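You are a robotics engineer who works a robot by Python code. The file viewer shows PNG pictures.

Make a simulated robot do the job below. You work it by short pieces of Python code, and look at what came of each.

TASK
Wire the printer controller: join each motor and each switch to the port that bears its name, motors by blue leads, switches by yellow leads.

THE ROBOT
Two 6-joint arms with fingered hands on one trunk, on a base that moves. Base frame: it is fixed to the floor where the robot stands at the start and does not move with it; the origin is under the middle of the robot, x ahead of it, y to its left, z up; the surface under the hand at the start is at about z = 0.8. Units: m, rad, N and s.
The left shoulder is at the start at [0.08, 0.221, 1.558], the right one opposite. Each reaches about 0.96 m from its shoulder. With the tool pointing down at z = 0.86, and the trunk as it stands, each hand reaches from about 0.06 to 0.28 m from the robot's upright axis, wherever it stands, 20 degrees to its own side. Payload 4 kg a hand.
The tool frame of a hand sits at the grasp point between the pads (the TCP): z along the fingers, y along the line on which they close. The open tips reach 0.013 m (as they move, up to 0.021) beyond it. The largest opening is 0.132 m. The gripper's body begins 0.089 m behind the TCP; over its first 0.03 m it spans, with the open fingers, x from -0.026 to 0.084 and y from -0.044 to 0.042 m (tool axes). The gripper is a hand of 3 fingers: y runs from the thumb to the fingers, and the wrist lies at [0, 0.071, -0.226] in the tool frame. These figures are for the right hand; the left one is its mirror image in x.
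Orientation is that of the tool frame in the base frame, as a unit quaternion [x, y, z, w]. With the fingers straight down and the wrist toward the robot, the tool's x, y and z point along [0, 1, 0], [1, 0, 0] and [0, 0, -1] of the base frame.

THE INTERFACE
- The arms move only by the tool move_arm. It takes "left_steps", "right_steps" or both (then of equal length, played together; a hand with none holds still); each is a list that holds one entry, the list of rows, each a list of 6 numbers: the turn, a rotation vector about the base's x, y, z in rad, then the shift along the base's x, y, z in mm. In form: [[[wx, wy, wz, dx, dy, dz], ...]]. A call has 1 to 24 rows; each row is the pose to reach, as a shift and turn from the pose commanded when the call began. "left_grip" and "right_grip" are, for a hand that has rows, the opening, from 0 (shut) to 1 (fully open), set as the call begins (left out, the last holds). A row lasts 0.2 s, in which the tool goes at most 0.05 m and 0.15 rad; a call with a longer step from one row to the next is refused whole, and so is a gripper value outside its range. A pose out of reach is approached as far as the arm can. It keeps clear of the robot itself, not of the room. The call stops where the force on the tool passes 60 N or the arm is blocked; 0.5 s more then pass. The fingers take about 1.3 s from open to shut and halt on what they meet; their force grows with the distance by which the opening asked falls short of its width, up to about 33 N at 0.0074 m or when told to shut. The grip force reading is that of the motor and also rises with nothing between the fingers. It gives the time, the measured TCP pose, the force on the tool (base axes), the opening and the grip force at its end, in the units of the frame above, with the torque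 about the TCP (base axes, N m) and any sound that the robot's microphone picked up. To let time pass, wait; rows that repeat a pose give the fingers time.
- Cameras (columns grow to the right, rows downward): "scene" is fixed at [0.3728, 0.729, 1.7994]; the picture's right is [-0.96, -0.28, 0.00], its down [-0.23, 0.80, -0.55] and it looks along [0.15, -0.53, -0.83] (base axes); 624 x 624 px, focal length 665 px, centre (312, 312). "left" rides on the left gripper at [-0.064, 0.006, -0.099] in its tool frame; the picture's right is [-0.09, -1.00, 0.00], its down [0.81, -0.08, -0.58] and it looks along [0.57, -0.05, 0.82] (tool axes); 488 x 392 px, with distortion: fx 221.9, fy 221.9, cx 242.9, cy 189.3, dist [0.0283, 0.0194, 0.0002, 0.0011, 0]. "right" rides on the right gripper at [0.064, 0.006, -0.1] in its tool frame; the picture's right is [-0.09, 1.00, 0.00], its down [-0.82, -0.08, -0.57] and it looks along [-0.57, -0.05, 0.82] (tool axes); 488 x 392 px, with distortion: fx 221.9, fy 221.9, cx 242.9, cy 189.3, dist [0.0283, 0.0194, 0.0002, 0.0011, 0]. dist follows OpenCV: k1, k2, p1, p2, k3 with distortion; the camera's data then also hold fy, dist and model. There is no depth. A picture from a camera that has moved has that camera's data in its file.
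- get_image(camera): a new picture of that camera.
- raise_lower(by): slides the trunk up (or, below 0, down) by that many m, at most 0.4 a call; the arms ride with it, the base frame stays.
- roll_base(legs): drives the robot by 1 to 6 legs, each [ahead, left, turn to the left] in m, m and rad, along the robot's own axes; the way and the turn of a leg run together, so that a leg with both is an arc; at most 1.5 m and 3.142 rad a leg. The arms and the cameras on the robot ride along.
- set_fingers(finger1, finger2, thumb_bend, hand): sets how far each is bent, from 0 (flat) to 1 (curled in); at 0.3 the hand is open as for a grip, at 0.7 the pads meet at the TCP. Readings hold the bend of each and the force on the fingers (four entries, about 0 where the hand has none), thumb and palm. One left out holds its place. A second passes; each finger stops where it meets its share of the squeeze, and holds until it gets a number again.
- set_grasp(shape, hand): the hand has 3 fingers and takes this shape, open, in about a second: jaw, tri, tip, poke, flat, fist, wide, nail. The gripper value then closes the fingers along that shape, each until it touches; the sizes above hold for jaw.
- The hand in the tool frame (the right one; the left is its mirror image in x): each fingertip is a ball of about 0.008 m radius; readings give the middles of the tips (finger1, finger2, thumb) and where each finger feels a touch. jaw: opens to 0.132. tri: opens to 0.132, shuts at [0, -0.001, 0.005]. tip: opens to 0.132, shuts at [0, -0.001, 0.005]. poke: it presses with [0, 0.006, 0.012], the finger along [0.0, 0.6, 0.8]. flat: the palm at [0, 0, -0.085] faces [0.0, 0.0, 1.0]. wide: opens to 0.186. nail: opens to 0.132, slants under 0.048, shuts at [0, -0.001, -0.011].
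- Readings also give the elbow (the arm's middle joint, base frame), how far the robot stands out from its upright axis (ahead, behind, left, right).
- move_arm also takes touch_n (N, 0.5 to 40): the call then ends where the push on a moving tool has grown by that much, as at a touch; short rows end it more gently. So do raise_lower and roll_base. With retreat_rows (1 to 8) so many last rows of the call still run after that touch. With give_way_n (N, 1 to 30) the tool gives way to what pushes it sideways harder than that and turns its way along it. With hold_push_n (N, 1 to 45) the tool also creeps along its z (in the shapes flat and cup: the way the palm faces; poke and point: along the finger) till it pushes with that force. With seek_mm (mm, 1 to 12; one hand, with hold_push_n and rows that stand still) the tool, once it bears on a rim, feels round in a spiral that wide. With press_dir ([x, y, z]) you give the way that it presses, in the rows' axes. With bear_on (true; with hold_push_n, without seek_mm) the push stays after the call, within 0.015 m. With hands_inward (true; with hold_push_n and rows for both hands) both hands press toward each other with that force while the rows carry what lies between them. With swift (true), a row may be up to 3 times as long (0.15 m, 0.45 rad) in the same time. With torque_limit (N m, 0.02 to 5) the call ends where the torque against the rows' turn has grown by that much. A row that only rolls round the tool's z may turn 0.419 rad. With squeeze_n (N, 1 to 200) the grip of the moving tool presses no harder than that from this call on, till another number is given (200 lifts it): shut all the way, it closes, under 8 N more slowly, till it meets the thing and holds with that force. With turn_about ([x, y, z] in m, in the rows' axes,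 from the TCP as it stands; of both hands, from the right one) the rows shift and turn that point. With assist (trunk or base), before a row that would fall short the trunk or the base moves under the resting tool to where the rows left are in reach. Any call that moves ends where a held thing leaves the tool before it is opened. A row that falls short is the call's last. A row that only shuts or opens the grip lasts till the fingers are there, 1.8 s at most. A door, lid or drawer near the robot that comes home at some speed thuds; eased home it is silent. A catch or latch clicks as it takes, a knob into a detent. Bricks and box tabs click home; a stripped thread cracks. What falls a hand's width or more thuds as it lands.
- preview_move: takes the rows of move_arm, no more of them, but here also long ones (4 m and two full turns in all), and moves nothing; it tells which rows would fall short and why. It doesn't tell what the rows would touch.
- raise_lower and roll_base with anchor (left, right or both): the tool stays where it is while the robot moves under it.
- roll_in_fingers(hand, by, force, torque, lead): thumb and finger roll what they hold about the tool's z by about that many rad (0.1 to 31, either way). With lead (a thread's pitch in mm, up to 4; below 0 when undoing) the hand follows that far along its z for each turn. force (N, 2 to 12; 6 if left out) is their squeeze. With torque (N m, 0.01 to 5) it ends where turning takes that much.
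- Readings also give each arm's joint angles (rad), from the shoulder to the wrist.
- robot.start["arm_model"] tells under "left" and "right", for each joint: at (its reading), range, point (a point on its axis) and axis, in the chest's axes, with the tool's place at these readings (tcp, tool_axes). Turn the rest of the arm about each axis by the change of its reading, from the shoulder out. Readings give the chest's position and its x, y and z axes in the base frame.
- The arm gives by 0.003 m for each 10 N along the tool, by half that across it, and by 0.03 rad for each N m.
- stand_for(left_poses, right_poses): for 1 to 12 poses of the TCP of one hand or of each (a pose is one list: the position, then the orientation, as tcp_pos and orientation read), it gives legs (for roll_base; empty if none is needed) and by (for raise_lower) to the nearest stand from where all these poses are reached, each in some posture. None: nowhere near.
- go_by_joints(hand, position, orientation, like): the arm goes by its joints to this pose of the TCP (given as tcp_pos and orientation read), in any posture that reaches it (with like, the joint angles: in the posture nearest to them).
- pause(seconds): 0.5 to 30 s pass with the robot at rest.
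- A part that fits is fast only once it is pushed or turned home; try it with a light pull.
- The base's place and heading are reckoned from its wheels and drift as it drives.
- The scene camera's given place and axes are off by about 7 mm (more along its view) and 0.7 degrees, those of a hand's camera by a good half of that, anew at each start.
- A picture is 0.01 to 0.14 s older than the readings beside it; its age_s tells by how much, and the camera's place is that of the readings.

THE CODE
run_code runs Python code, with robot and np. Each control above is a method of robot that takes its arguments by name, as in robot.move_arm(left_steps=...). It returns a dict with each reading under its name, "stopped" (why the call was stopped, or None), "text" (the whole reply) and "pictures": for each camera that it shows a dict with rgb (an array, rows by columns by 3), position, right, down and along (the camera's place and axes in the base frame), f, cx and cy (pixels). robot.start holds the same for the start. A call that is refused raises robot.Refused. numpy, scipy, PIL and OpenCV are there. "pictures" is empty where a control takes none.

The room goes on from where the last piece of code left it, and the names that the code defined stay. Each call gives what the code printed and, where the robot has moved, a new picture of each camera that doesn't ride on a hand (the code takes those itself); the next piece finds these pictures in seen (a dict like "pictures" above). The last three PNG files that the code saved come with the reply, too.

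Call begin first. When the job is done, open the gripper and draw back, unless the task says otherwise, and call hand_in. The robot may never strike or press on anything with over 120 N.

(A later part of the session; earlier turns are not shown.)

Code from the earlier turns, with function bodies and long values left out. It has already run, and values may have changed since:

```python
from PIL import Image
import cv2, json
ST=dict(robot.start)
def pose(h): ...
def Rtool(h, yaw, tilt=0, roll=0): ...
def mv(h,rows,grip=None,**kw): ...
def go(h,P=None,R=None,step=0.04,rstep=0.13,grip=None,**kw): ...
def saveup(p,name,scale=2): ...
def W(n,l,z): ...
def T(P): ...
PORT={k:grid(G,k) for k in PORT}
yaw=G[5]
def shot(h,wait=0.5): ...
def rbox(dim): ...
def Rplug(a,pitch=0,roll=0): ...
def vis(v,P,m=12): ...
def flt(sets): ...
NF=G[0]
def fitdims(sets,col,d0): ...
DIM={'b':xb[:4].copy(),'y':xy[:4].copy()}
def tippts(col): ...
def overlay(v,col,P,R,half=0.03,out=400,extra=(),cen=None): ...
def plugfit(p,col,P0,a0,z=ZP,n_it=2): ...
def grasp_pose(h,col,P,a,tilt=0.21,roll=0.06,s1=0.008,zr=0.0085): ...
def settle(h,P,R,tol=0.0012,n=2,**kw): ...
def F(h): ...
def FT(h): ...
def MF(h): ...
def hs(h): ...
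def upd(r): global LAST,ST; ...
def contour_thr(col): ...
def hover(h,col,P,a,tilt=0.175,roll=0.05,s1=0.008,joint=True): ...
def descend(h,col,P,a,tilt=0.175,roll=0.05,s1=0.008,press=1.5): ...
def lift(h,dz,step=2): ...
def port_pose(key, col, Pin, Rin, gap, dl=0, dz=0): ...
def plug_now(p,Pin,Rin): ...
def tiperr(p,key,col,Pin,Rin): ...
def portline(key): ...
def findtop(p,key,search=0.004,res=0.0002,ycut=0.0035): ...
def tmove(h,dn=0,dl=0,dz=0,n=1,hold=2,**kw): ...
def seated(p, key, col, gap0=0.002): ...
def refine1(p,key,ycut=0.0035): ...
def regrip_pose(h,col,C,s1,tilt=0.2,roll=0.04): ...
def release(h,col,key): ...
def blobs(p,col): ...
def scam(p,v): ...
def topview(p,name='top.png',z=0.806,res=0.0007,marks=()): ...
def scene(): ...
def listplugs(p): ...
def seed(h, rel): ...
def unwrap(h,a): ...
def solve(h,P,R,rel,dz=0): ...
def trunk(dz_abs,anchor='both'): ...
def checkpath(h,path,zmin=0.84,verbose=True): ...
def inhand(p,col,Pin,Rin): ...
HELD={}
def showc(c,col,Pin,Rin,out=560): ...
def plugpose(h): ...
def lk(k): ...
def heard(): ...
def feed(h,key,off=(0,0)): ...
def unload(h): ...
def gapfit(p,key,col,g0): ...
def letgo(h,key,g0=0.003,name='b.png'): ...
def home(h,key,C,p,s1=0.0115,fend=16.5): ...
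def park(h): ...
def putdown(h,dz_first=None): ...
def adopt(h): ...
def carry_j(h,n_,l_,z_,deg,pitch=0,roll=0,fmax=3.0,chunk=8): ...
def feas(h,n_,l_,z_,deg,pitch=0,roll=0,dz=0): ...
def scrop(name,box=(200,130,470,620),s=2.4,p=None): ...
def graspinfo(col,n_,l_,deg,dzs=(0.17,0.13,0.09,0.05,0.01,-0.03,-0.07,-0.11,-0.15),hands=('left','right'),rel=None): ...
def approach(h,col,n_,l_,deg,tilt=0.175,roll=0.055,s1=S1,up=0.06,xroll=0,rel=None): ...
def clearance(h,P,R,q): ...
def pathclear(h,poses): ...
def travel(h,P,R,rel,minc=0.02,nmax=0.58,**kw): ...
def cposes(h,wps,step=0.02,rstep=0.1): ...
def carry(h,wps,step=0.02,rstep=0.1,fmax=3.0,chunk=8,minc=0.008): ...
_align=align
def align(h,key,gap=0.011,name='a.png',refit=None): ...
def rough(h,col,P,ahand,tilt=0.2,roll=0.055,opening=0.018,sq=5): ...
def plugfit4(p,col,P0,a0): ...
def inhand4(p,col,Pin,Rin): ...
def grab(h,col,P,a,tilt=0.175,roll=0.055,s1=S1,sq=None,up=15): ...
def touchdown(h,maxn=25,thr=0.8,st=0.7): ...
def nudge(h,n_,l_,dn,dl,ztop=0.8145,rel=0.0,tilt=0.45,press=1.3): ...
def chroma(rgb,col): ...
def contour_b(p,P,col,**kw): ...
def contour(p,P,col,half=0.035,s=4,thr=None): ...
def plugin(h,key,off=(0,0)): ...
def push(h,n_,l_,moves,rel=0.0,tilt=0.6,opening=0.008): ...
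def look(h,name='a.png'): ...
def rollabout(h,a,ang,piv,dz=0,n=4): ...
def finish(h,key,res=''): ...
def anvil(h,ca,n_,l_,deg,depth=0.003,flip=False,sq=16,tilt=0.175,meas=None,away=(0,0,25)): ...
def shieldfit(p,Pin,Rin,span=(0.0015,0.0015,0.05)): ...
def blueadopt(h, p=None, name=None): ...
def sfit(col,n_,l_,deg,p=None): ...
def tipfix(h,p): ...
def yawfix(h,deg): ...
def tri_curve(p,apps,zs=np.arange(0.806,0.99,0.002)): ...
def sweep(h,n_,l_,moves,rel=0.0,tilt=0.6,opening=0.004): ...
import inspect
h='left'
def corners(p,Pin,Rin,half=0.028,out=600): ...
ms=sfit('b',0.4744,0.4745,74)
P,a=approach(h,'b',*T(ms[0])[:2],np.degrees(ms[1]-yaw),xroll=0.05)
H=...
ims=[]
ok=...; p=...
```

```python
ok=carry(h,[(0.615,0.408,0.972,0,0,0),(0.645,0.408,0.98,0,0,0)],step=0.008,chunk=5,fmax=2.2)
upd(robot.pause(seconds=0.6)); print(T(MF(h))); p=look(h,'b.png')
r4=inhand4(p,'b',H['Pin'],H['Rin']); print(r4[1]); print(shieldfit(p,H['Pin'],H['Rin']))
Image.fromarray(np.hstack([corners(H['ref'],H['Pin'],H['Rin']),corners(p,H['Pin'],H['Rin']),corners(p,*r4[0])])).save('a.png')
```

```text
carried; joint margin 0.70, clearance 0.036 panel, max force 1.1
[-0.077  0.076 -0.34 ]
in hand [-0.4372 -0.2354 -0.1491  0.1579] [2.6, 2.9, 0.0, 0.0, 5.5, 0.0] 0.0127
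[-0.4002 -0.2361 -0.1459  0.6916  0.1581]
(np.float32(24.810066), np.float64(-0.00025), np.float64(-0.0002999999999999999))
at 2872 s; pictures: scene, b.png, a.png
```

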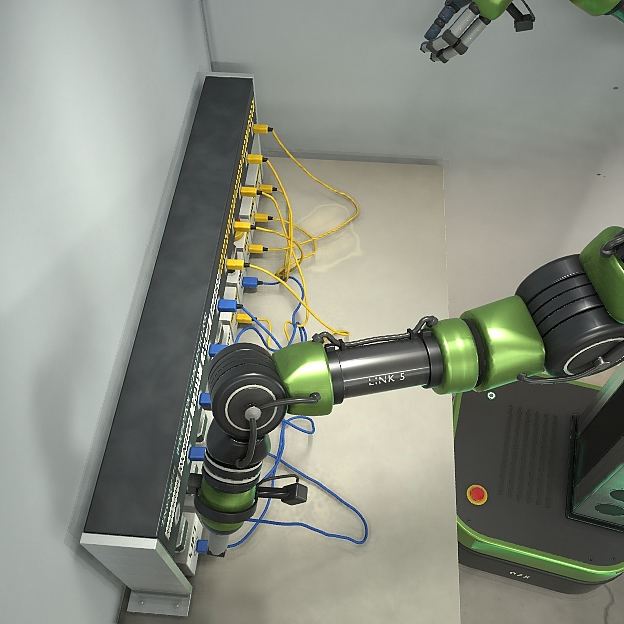

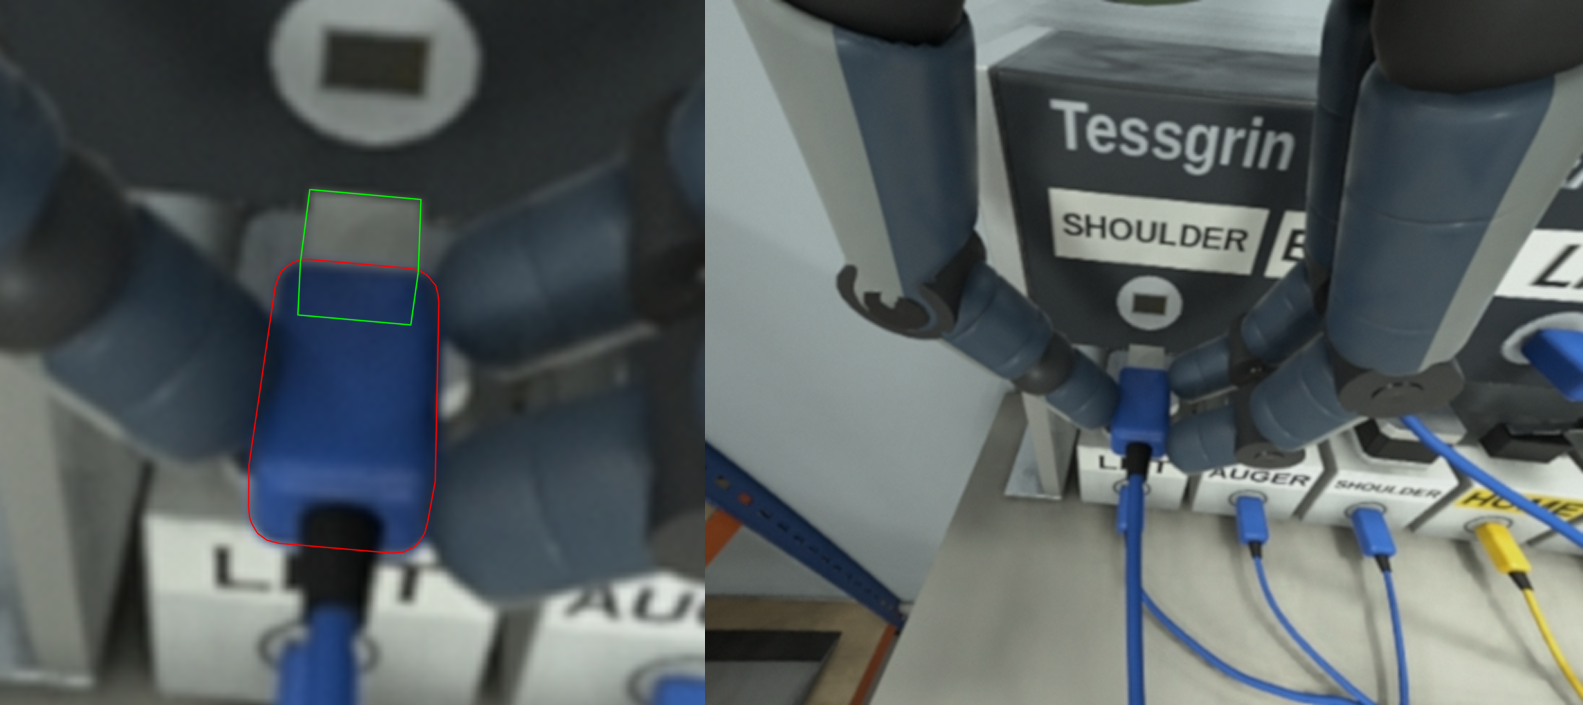

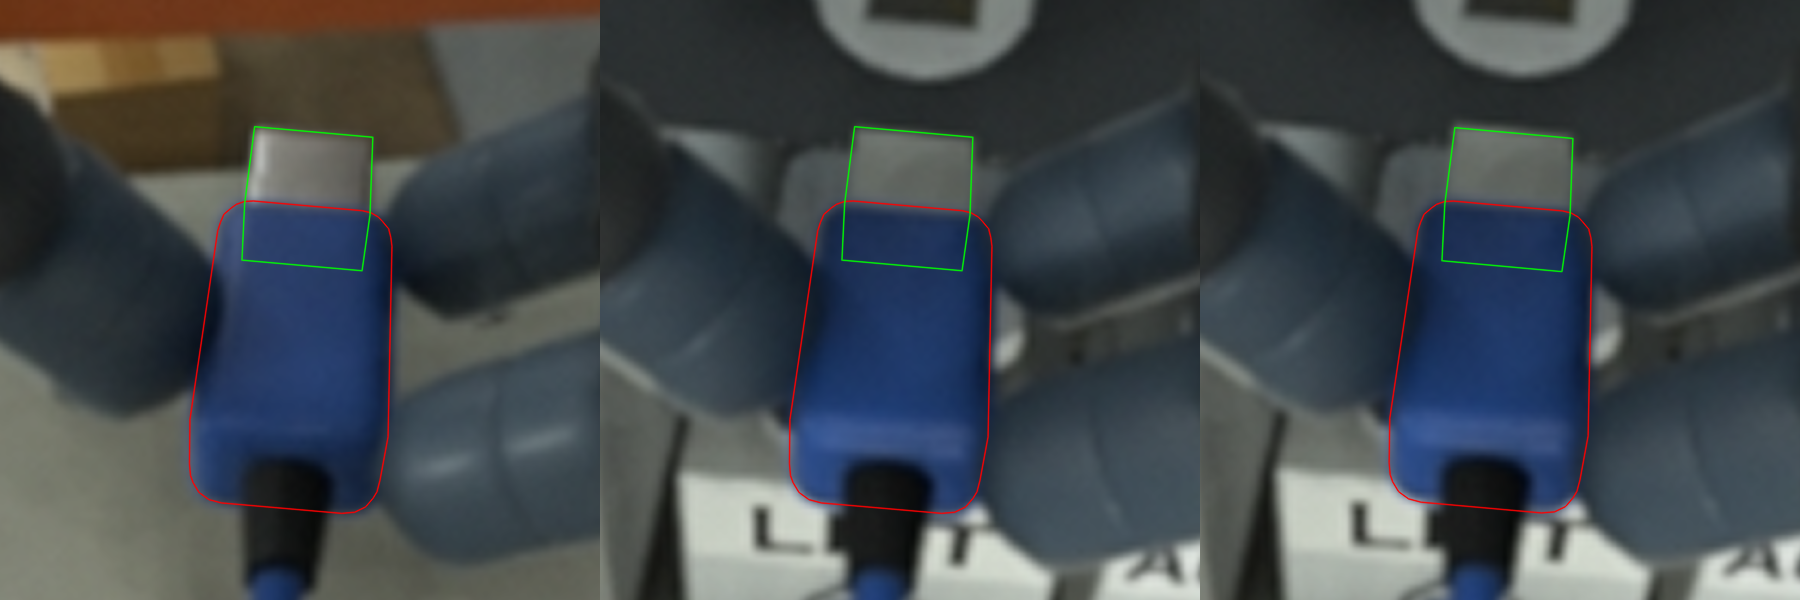

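```python
tipfix(h,p); H['ref']=p
key=('U',0); p=_align(h,key)
```

```text
shield 24.8 -0.25 -0.3
in-hand fit [-0.45 -0.05  0.3   0.19] at pick [-0.19  0.06 -0.15  0.16]
tip [-10.944   -0.1079  -0.0956] [ 0.1448 -0.4346 -0.0973] 0.9281438 [-0.0004 -0.0007 -0.0006]
at 2875 s; pictures: scene, a.png
```

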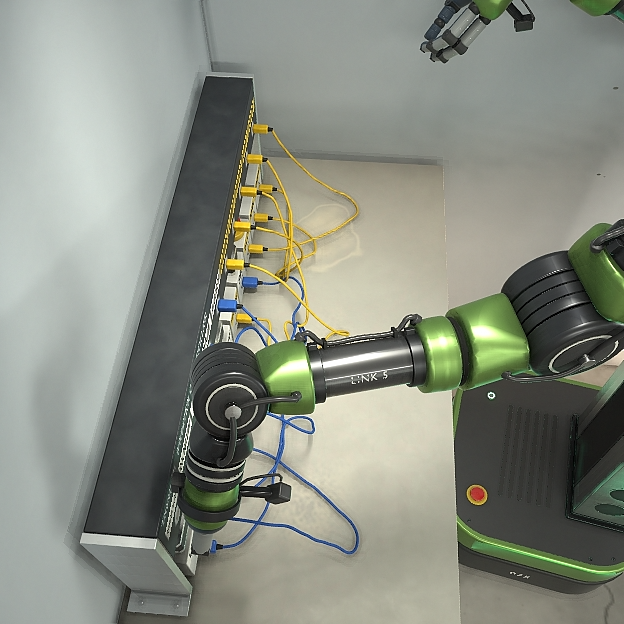

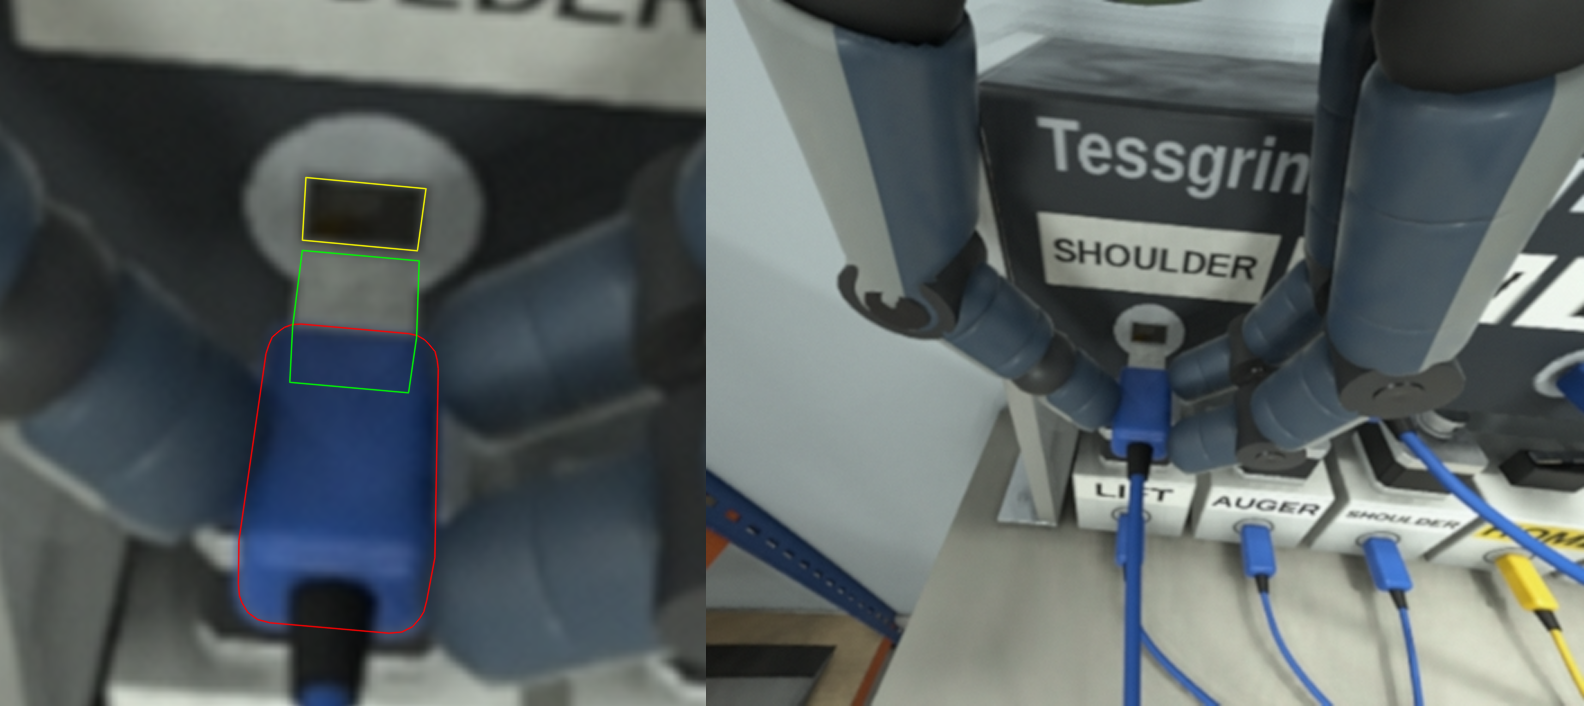

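```python
res=feed(h,key,(0,0)); print(res,T(MF(h)),ST['left_finger forces'])
p=refine1(shot(h),key,-0.006); x=inhand(p,'b',H['Pin'],H['Rin']); print(x[1]); C,Rp=plug_now(p,*x[0]); print(T(C))
Image.fromarray(overlay(p,'b',C,Rp,out=700,half=0.035,extra=[portline(key)],cen=C+Rp[:,0]*0.015)).save('b.png')
```

```text
tip [-8.5 -0.7 -0.1] [-0.4  0.2 -0.2] 0.92540157
tip [-6.3 -0.1  0.4] 0.81759393
deep -1:-0.3 0:0.2 1:0.8 2:1.5 3:2.3 4:3.7 5:4.4 6:3.5 7:3.7 8:4.7 9:6.1 10:7.4 11:7.9 12:9.2(0.2,1.9) 13:10.6 tcp n 0.6792 [4.6, 6.2, 0.0, 0.1, 10.3, 0.0]
deep [-10.6031  -0.1643   0.87  ] [4.6, 6.2, 0.0, 0.1, 10.3, 0.0]
[-1.9835 -0.0264 -0.6402  0.2589]
[0.6797 0.4076 0.9794]
at 2890 s; pictures: scene, b.png
```

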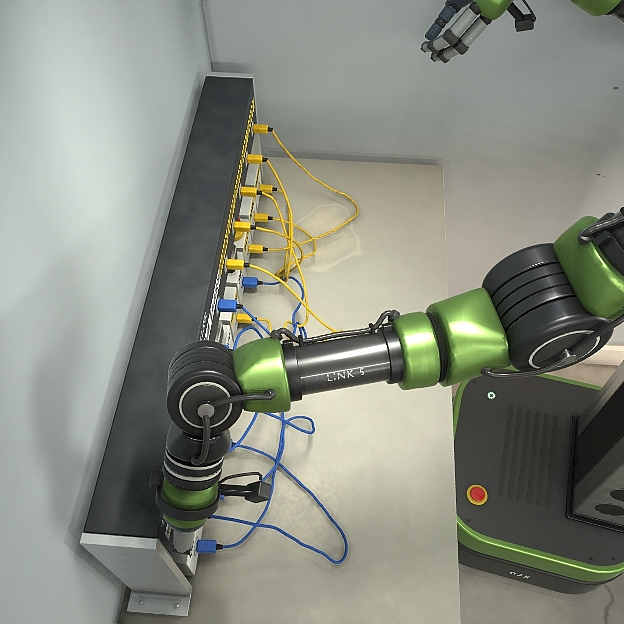

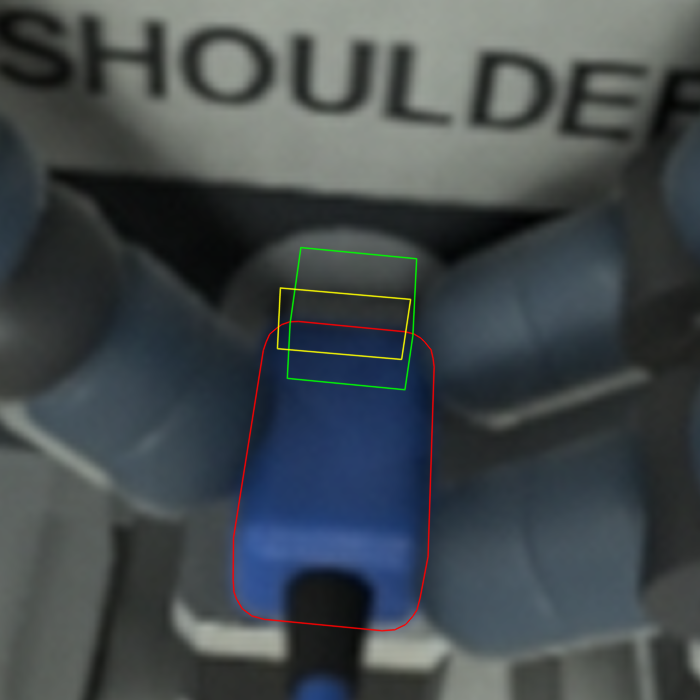

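```python
print(finish(h,key,res))
```

```text
gap,lat [4.4 0.5] 0.26 0.9855243
regrip corr [ 1.8 -0.8 -1.5]
[5.6, 6.7, 0.0, 0.1, 13.1, 0.0] [-0.9  0.5  0. ]
>>> heard: snap
snap 3.2 5.1 7.7 8.4 10.1 11.7 13.4 14.7 14.1* 13.5 15.2 17.0 tcp n 0.6748 [13.0, 10.7, 0.0, 0.0, 20.7, 0.0]
gap,lat [ 0.3 -1.4] 0.46 0.97241473
True
at 2916 s; pictures: scene, b.png
```

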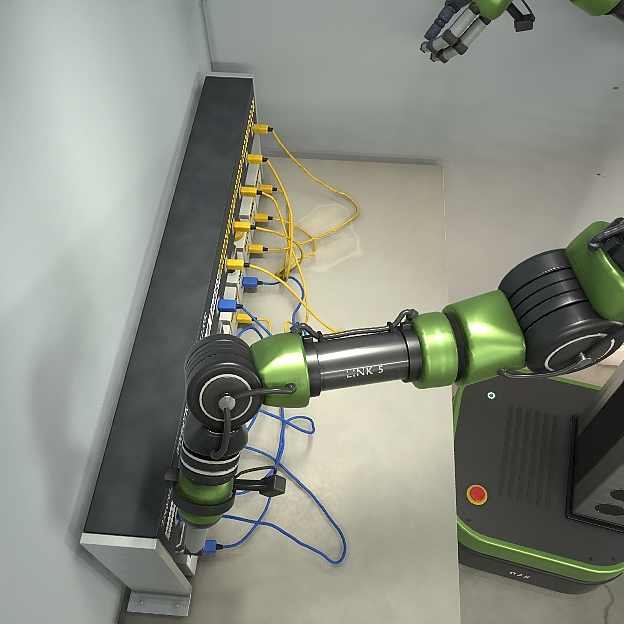

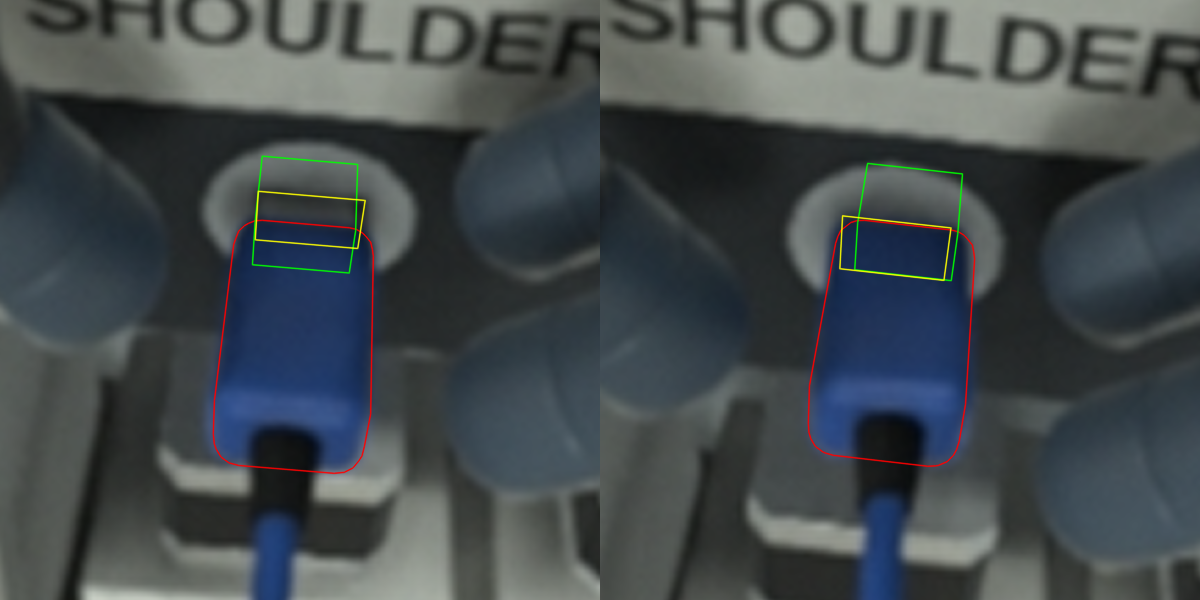

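```python
tmove(h,-5,0,18,n=3,hold=0); tmove(h,-25,0,20,n=3,hold=0); tmove(h,-75,0,20,n=4,hold=0)
mv(h,[[0]*6]*7,grip=1.0,squeeze_n=200)
views=[]
for l_ in (0.37,0.21,0.06):
    go(h,W(0.585,l_,1.025),Rtool('left',yaw,0.1),step=0.025); views.append(shot(h,0.5))
Image.fromarray(np.hstack([cv2.resize(x['rgb'][::-1,::-1],None,fx=2,fy=2,interpolation=cv2.INTER_CUBIC) for x in views[:2]])).save('a.png')
saveup(views[2],'b.png')
print(T(pose('right')[0]),ST['right_width'])
```

```text
[ 0.3993 -0.3002  1.1644] 0.0252
at 2929 s; pictures: scene, a.png, b.png
```

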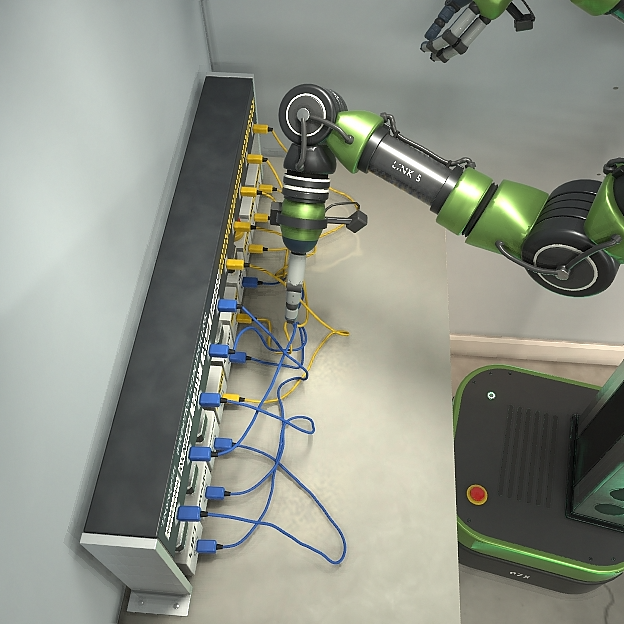

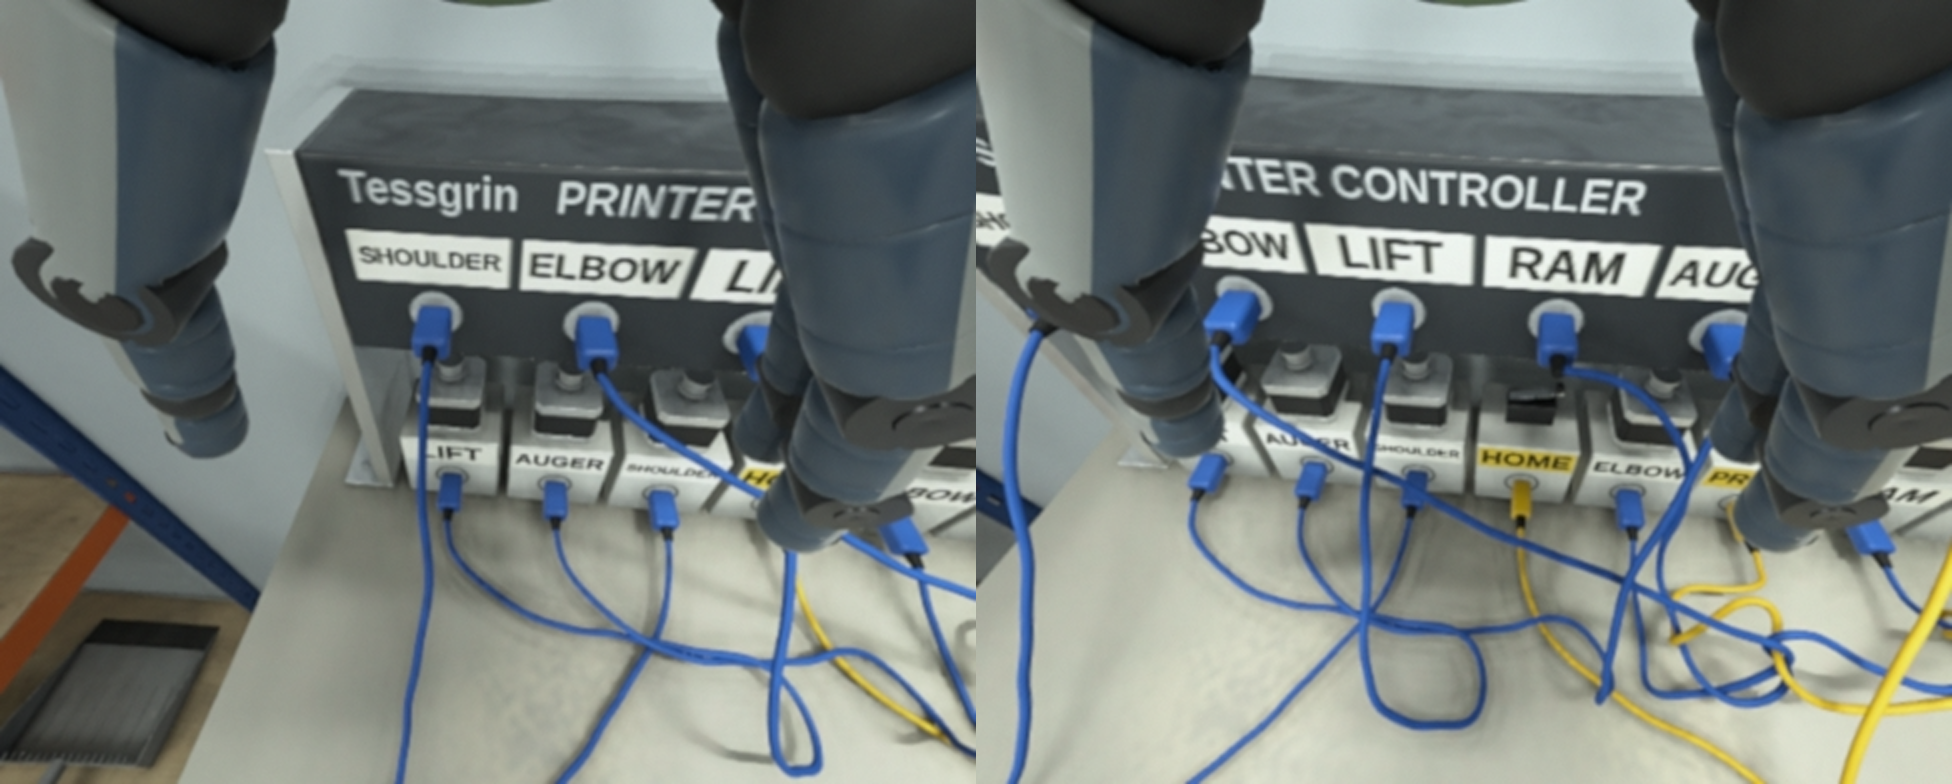

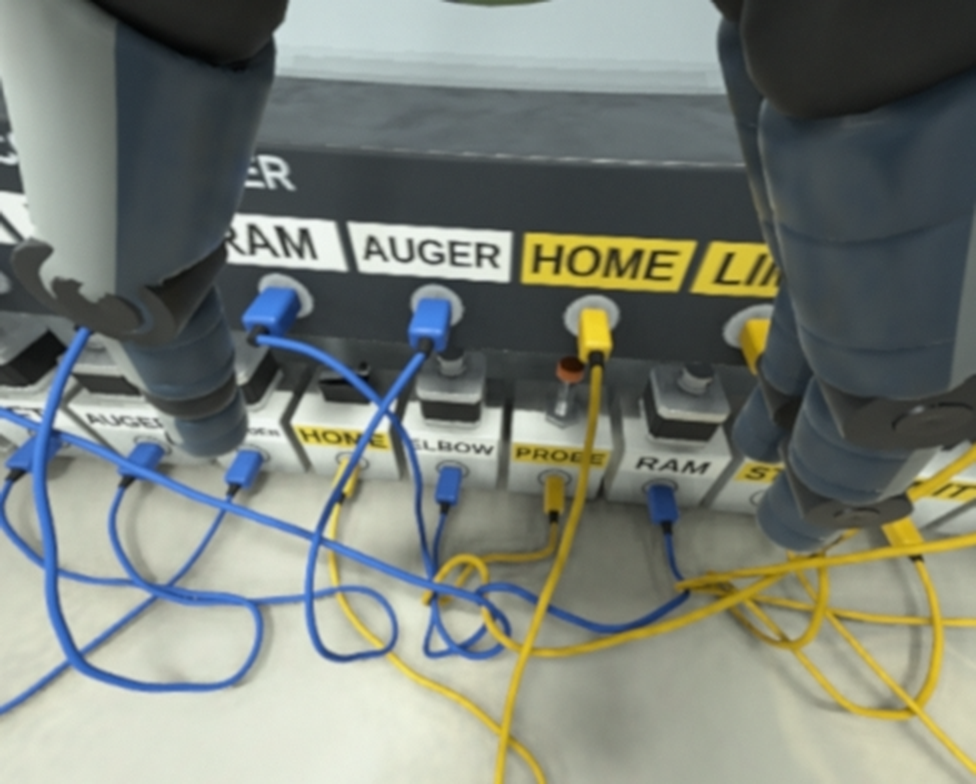

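```python
go('left',W(0.50,0.20,1.08),step=0.03); park('left')
mv('right',[[0]*6]*7,grip=1.0,squeeze_n=200)
for (n_,l_,z_) in [(0.585,-0.10,1.025),(0.585,-0.25,1.025)]:
    print(solve('right',W(n_,l_,z_),Rtool('right',yaw,0.1),0)[1:])
travel('right',W(0.55,-0.10,1.06),Rtool('right',yaw,0.1),0)
vr=[]
for l_ in (-0.10,-0.25):
    go('right',W(0.585,l_,1.03),Rtool('right',yaw,0.1),step=0.025); vr.append(shot('right',0.5))
Image.fromarray(np.hstack([cv2.resize(x['rgb'][::-1,::-1],None,fx=2,fy=2,interpolation=cv2.INTER_CUBIC) for x in vr])).save('a.png')
```

```text
(np.True_, np.float64(0.22670983240043463))
(np.True_, np.float64(0.34801633866159287))
at 2942 s; pictures: scene, a.png
```

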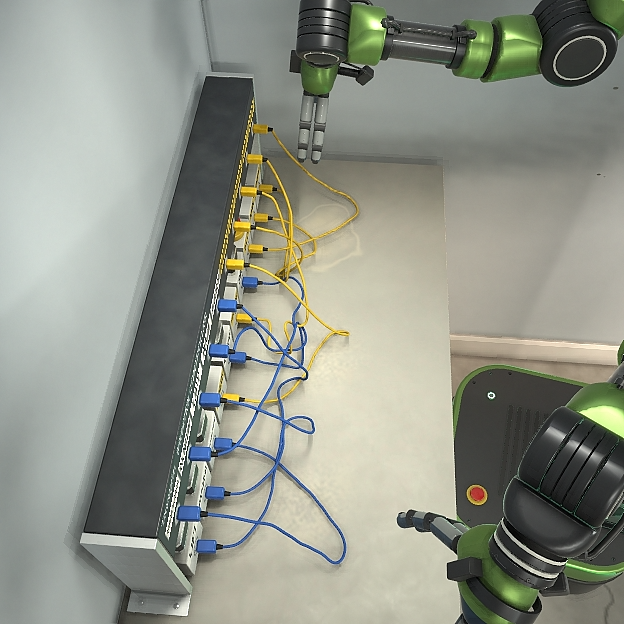

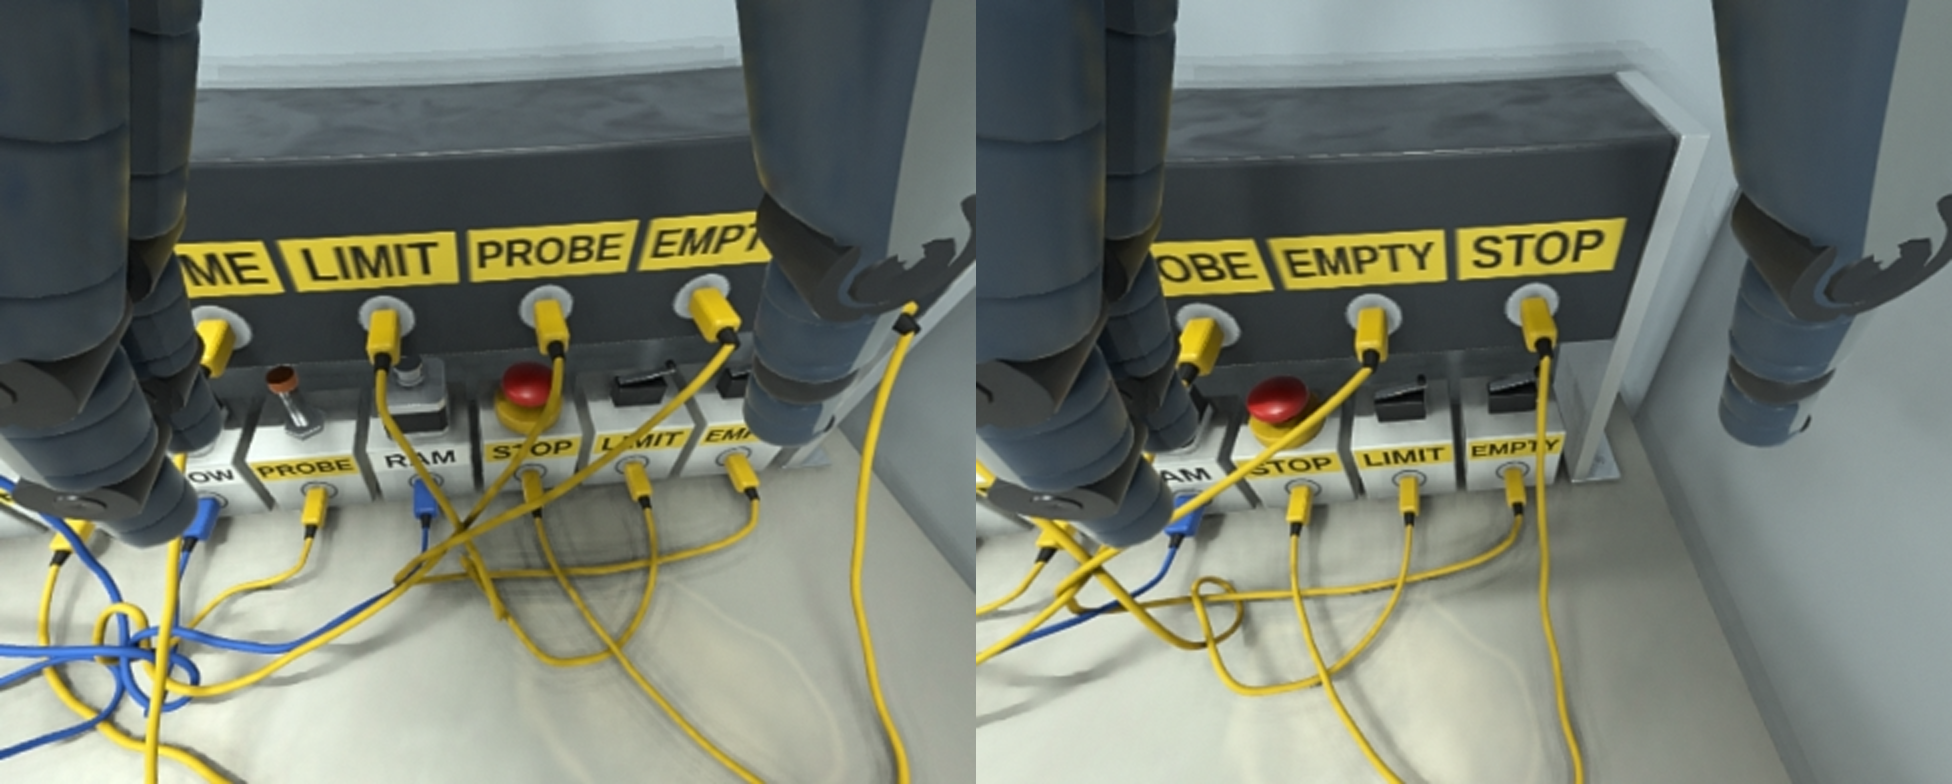

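```python
vs=[]
for (n_,l_,z_,t_) in [(0.60,-0.13,1.03,-0.25),(0.53,-0.16,0.96,0.05),(0.53,-0.06,0.97,0.05)]:
    R=Rtool('right',yaw,t_); q,ok,m=solve('right',W(n_,l_,z_),R,0); print(ok,m,clearance('right',W(n_,l_,z_),R,q) if ok else None)
sc=scene(); scrop('b.png',(225,140,345,350),8)
def crop(p,box,s): 
    im=p['rgb'][::-1,::-1][box[1]:box[3],box[0]:box[2]]; return cv2.resize(im,None,fx=s,fy=s,interpolation=cv2.INTER_CUBIC)
Image.fromarray(np.hstack([crop(vr[0],(150,170,330,340),5),crop(vr[1],(0,170,180,340),5)])).save('a.png')
```

```text
True 0.04481872037898621 (np.float64(0.06431873070353424), 'panel')
True 0.3045333999170097 (np.float64(0.1331564433516972), 'panel')
True 0.21948770315131982 (np.float64(0.13568975038973768), 'panel')
at 2942 s; pictures: b.png, a.png
```

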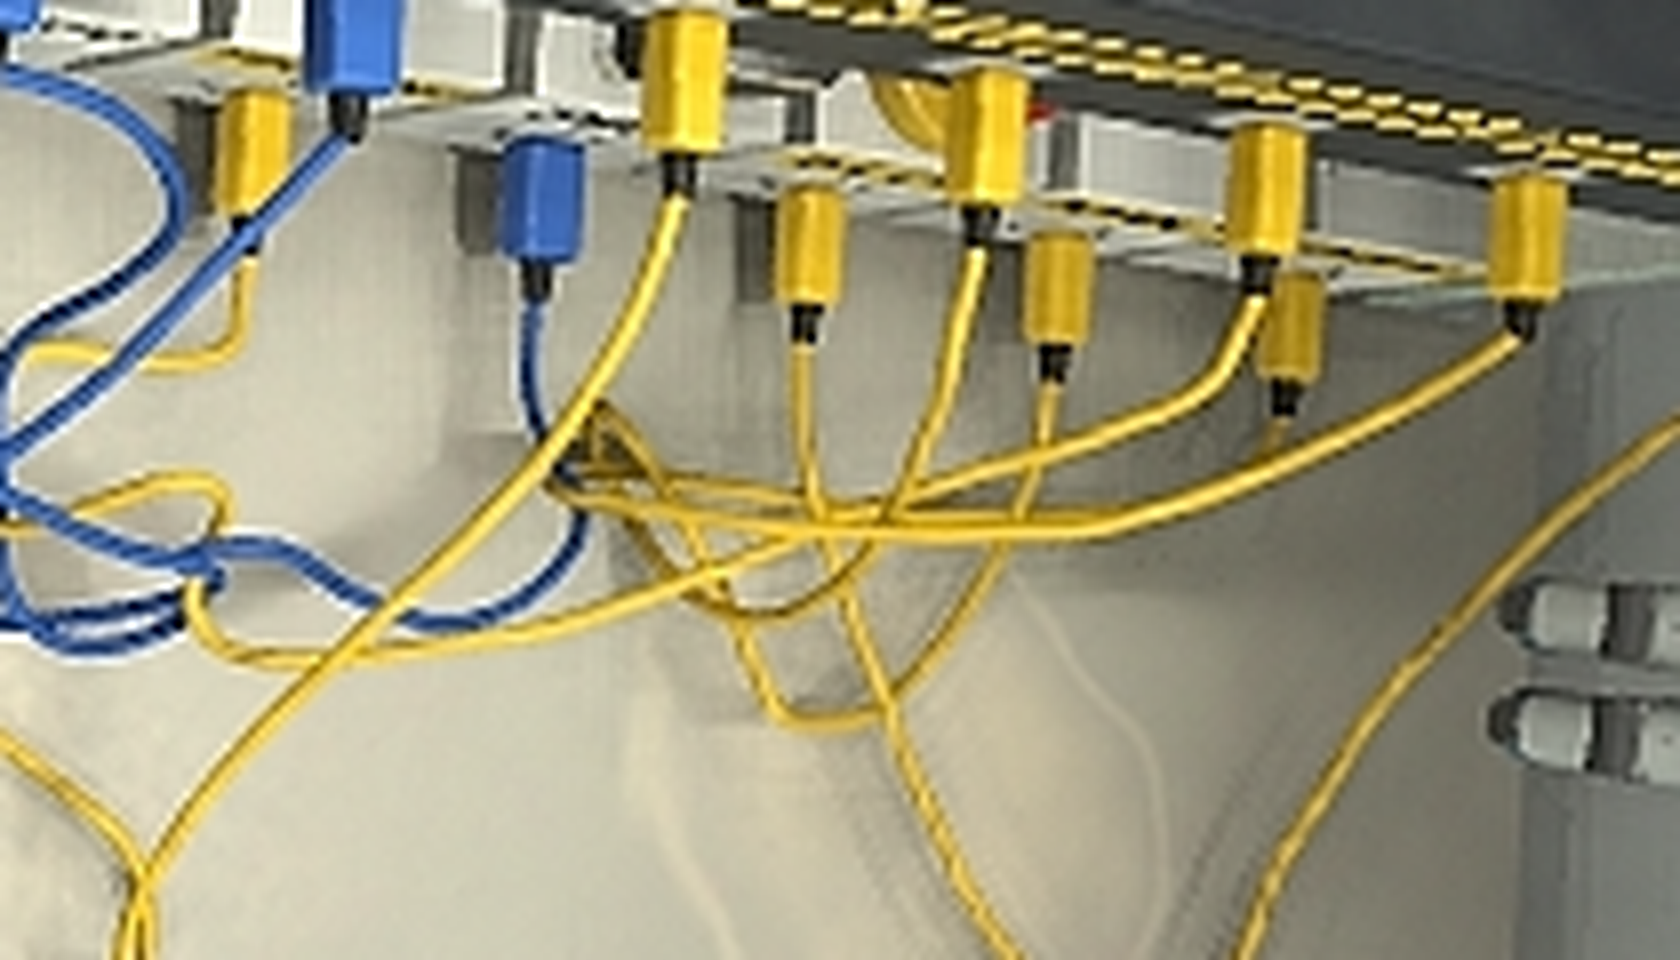

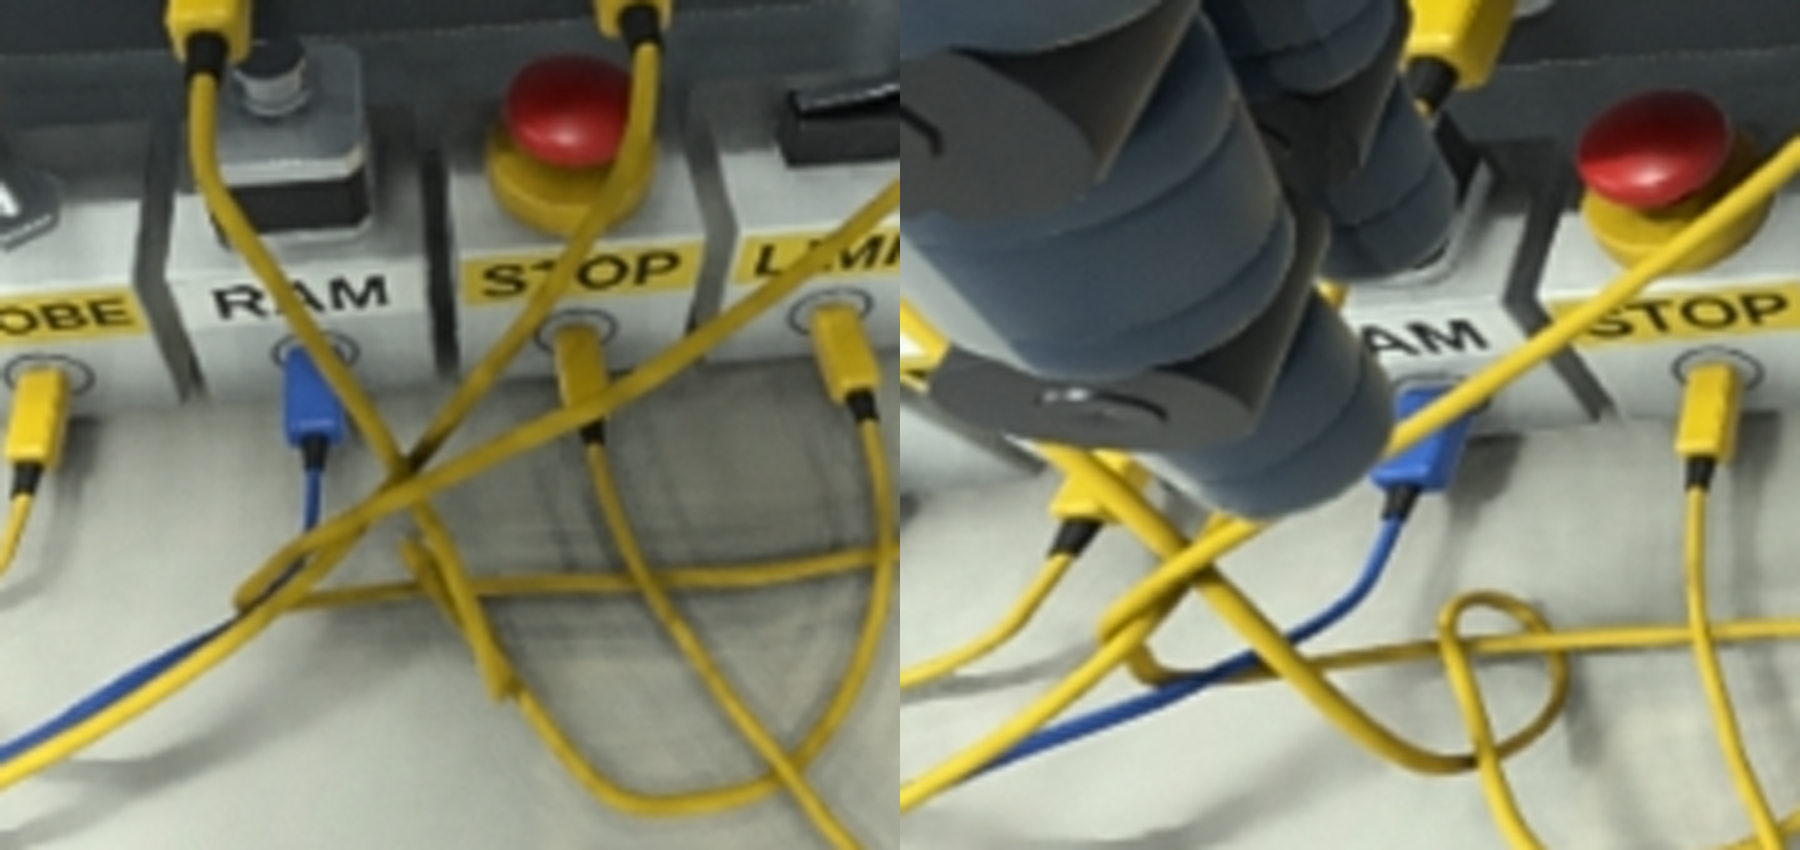

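```python
go('right',W(0.50,-0.25,1.09),step=0.025); go('right',W(0.40,-0.28,1.14),step=0.025)
upd(robot.pause(seconds=2.0))
sc=scene()
colD='bbbybybyyy'; colU='bbbbbyyyyy'
print(DIM)
rows=[]
for r_,cols in (('U',colU),('D',colD)):
    ims=[]; out=[]
    for k in range(10):
        c=cols[k]; Pp=T(PORT[(r_,k)]); C=W(NF-DIM[c][0]/2,Pp[1],Pp[2])
        try:
            Pf,af,e=plugfit(sc,c,C,yaw,z=Pp[2]); out.append('%s%d %.1f/%.1f(%.2f)'%(r_,k,(T(C)[0]-T(Pf)[0])*1000,(T(Pf)[1]-Pp[1])*1000,e))
        except Exception as ex: out.append('%s%d ? %s'%(r_,k,ex))
        ims.append(overlay(sc,c,C,Rplug(yaw),out=190,half=0.028))
    print(out); rows.append(np.hstack(ims))
Image.fromarray(np.vstack(rows)).save('a.png')
```

```text
{'b': array([0.0278, 0.0165, 0.0126, 0.0031]), 'y': array([0.0275, 0.0126, 0.0128, 0.003 ])}
Traceback (most recent call last):
  File "code257", line 14, in <module>
    ims.append(overlay(sc,c,C,Rplug(yaw),out=190,half=0.028))
               ~~~~~~~^^^^^^^^^^^^^^^^^^^^^^^^^^^^^^^^^^^^^^
  File "code20", line 27, in overlay
    return crop(v,P+R[:,0]*0.006 if cen is None else cen,half=half,out=out,lines=[(hull(v,rbox(DIM[col])@R.T+P),(255,0,0)),(hull(v,tippts(col)@R.T+P),(0,255,0))]+list(extra))
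TypeError: crop() got an unexpected keyword argument 'half'
at 2947 s; pictures: scene
```

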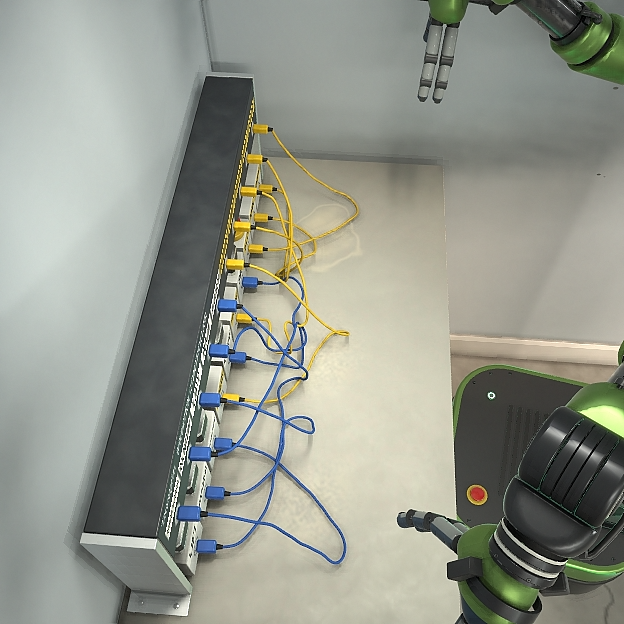

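```python
def prj(v,X):
    d=np.atleast_2d(X)-np.array(v['position']); z=d@np.array(v['along'])
    return np.c_[v['cx']+v['f']*(d@np.array(v['right']))/z, v['cy']+v['f']*(d@np.array(v['down']))/z]
rows=[]
for r_,cols in (('U',colU),('D',colD)):
    ims=[]; out=[]
    for k in range(10):
        c=cols[k]; Pp=T(PORT[(r_,k)]); C=W(NF-DIM[c][0]/2,Pp[1],Pp[2])
        try:
            Pf,af,e=plugfit(sc,c,C,yaw,z=Pp[2]); out.append('%s%d gap %.1f lat %.1f (%.2f)'%(r_,k,(T(C)[0]-T(Pf)[0])*1000,(T(Pf)[1]-Pp[1])*1000,e))
        except Exception as ex: out.append('%s%d ? %s'%(r_,k,ex))
        u=prj(sc,C)[0]; s=5.5; M=np.array([[s,0,95-s*u[0]],[0,s,95-s*u[1]]])
        im=cv2.warpAffine(sc['rgb'],M,(190,190),flags=cv2.INTER_CUBIC)
        pts=prj(sc,rbox(DIM[c])@Rplug(yaw).T+C)*s+[95-s*u[0],95-s*u[1]]
        cv2.polylines(im,[cv2.convexHull(pts.astype(np.float32)).astype(np.int32)],True,(255,0,0),1); cv2.putText(im,r_+str(k),(3,15),0,0.5,(255,0,255),2)
        ims.append(im)
    print('\n'.join(out)); rows.append(np.hstack(ims))
Image.fromarray(np.vstack(rows)).save('a.png')
```

```text
U0 gap 0.1 lat -1.9 (0.15)
U1 gap 0.0 lat -1.6 (0.14)
U2 gap -0.3 lat -0.9 (0.23)
U3 gap 15.1 lat 2.8 (5.88)
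U4 gap -0.7 lat -0.5 (0.25)
U5 gap 0.1 lat 0.4 (0.13)
U6 gap -0.1 lat 1.1 (0.17)
U7 gap 0.2 lat 2.0 (0.13)
U8 gap -0.1 lat 2.2 (0.13)
U9 gap 0.0 lat 3.0 (0.11)
D0 gap 0.6 lat -0.4 (0.11)
D1 gap 0.1 lat 0.1 (0.14)
D2 gap 0.5 lat 1.0 (0.25)
D3 gap -0.1 lat -1.5 (0.81)
D4 gap -17.4 lat -6.4 (8.11)
D5 gap 0.2 lat 1.8 (0.15)
D6 gap -0.7 lat 1.8 (0.12)
D7 gap -0.1 lat 2.0 (0.15)
D8 gap 0.4 lat 2.9 (0.21)
D9 gap 0.6 lat 3.7 (0.18)
at 2947 s; pictures: a.png
```

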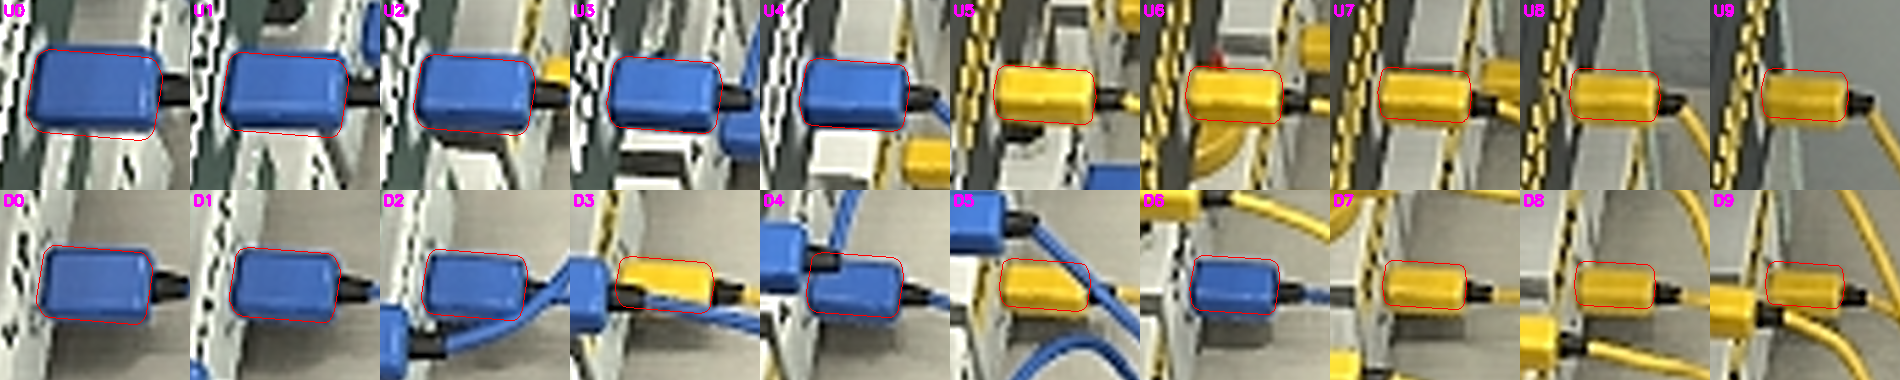

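```python
upd(robot.pause(seconds=5)); sc2=scene()
for hh in ('left','right'): print(hh,T(pose(hh)[0]),ST[hh+'_width'],ST[hh+'_finger forces'],MF(hh))
d=np.abs(cv2.GaussianBlur(sc2['rgb'].astype(np.float32),(0,0),1)-cv2.GaussianBlur(sc['rgb'].astype(np.float32),(0,0),1)).max(2)
print('max change over the panel and leads',d[100:580,170:380].max())
sc=sc2; scrop('a.png',(150,100,400,600),3)
```

```text
left [0.4189 0.4995 1.0774] 0.1298 [0.0, 0.1, 0.1, 0.0, 0.0, 0.1] [ 0.07  0.06 -0.18]
right [ 0.4016 -0.2792  1.1398] 0.1322 [0.0, 0.1, 0.0, 0.0, 0.1, 0.1] [-0.02  0.02  0.01]
max change over the panel and leads 2.221283
at 2952 s; pictures: scene, a.png
```

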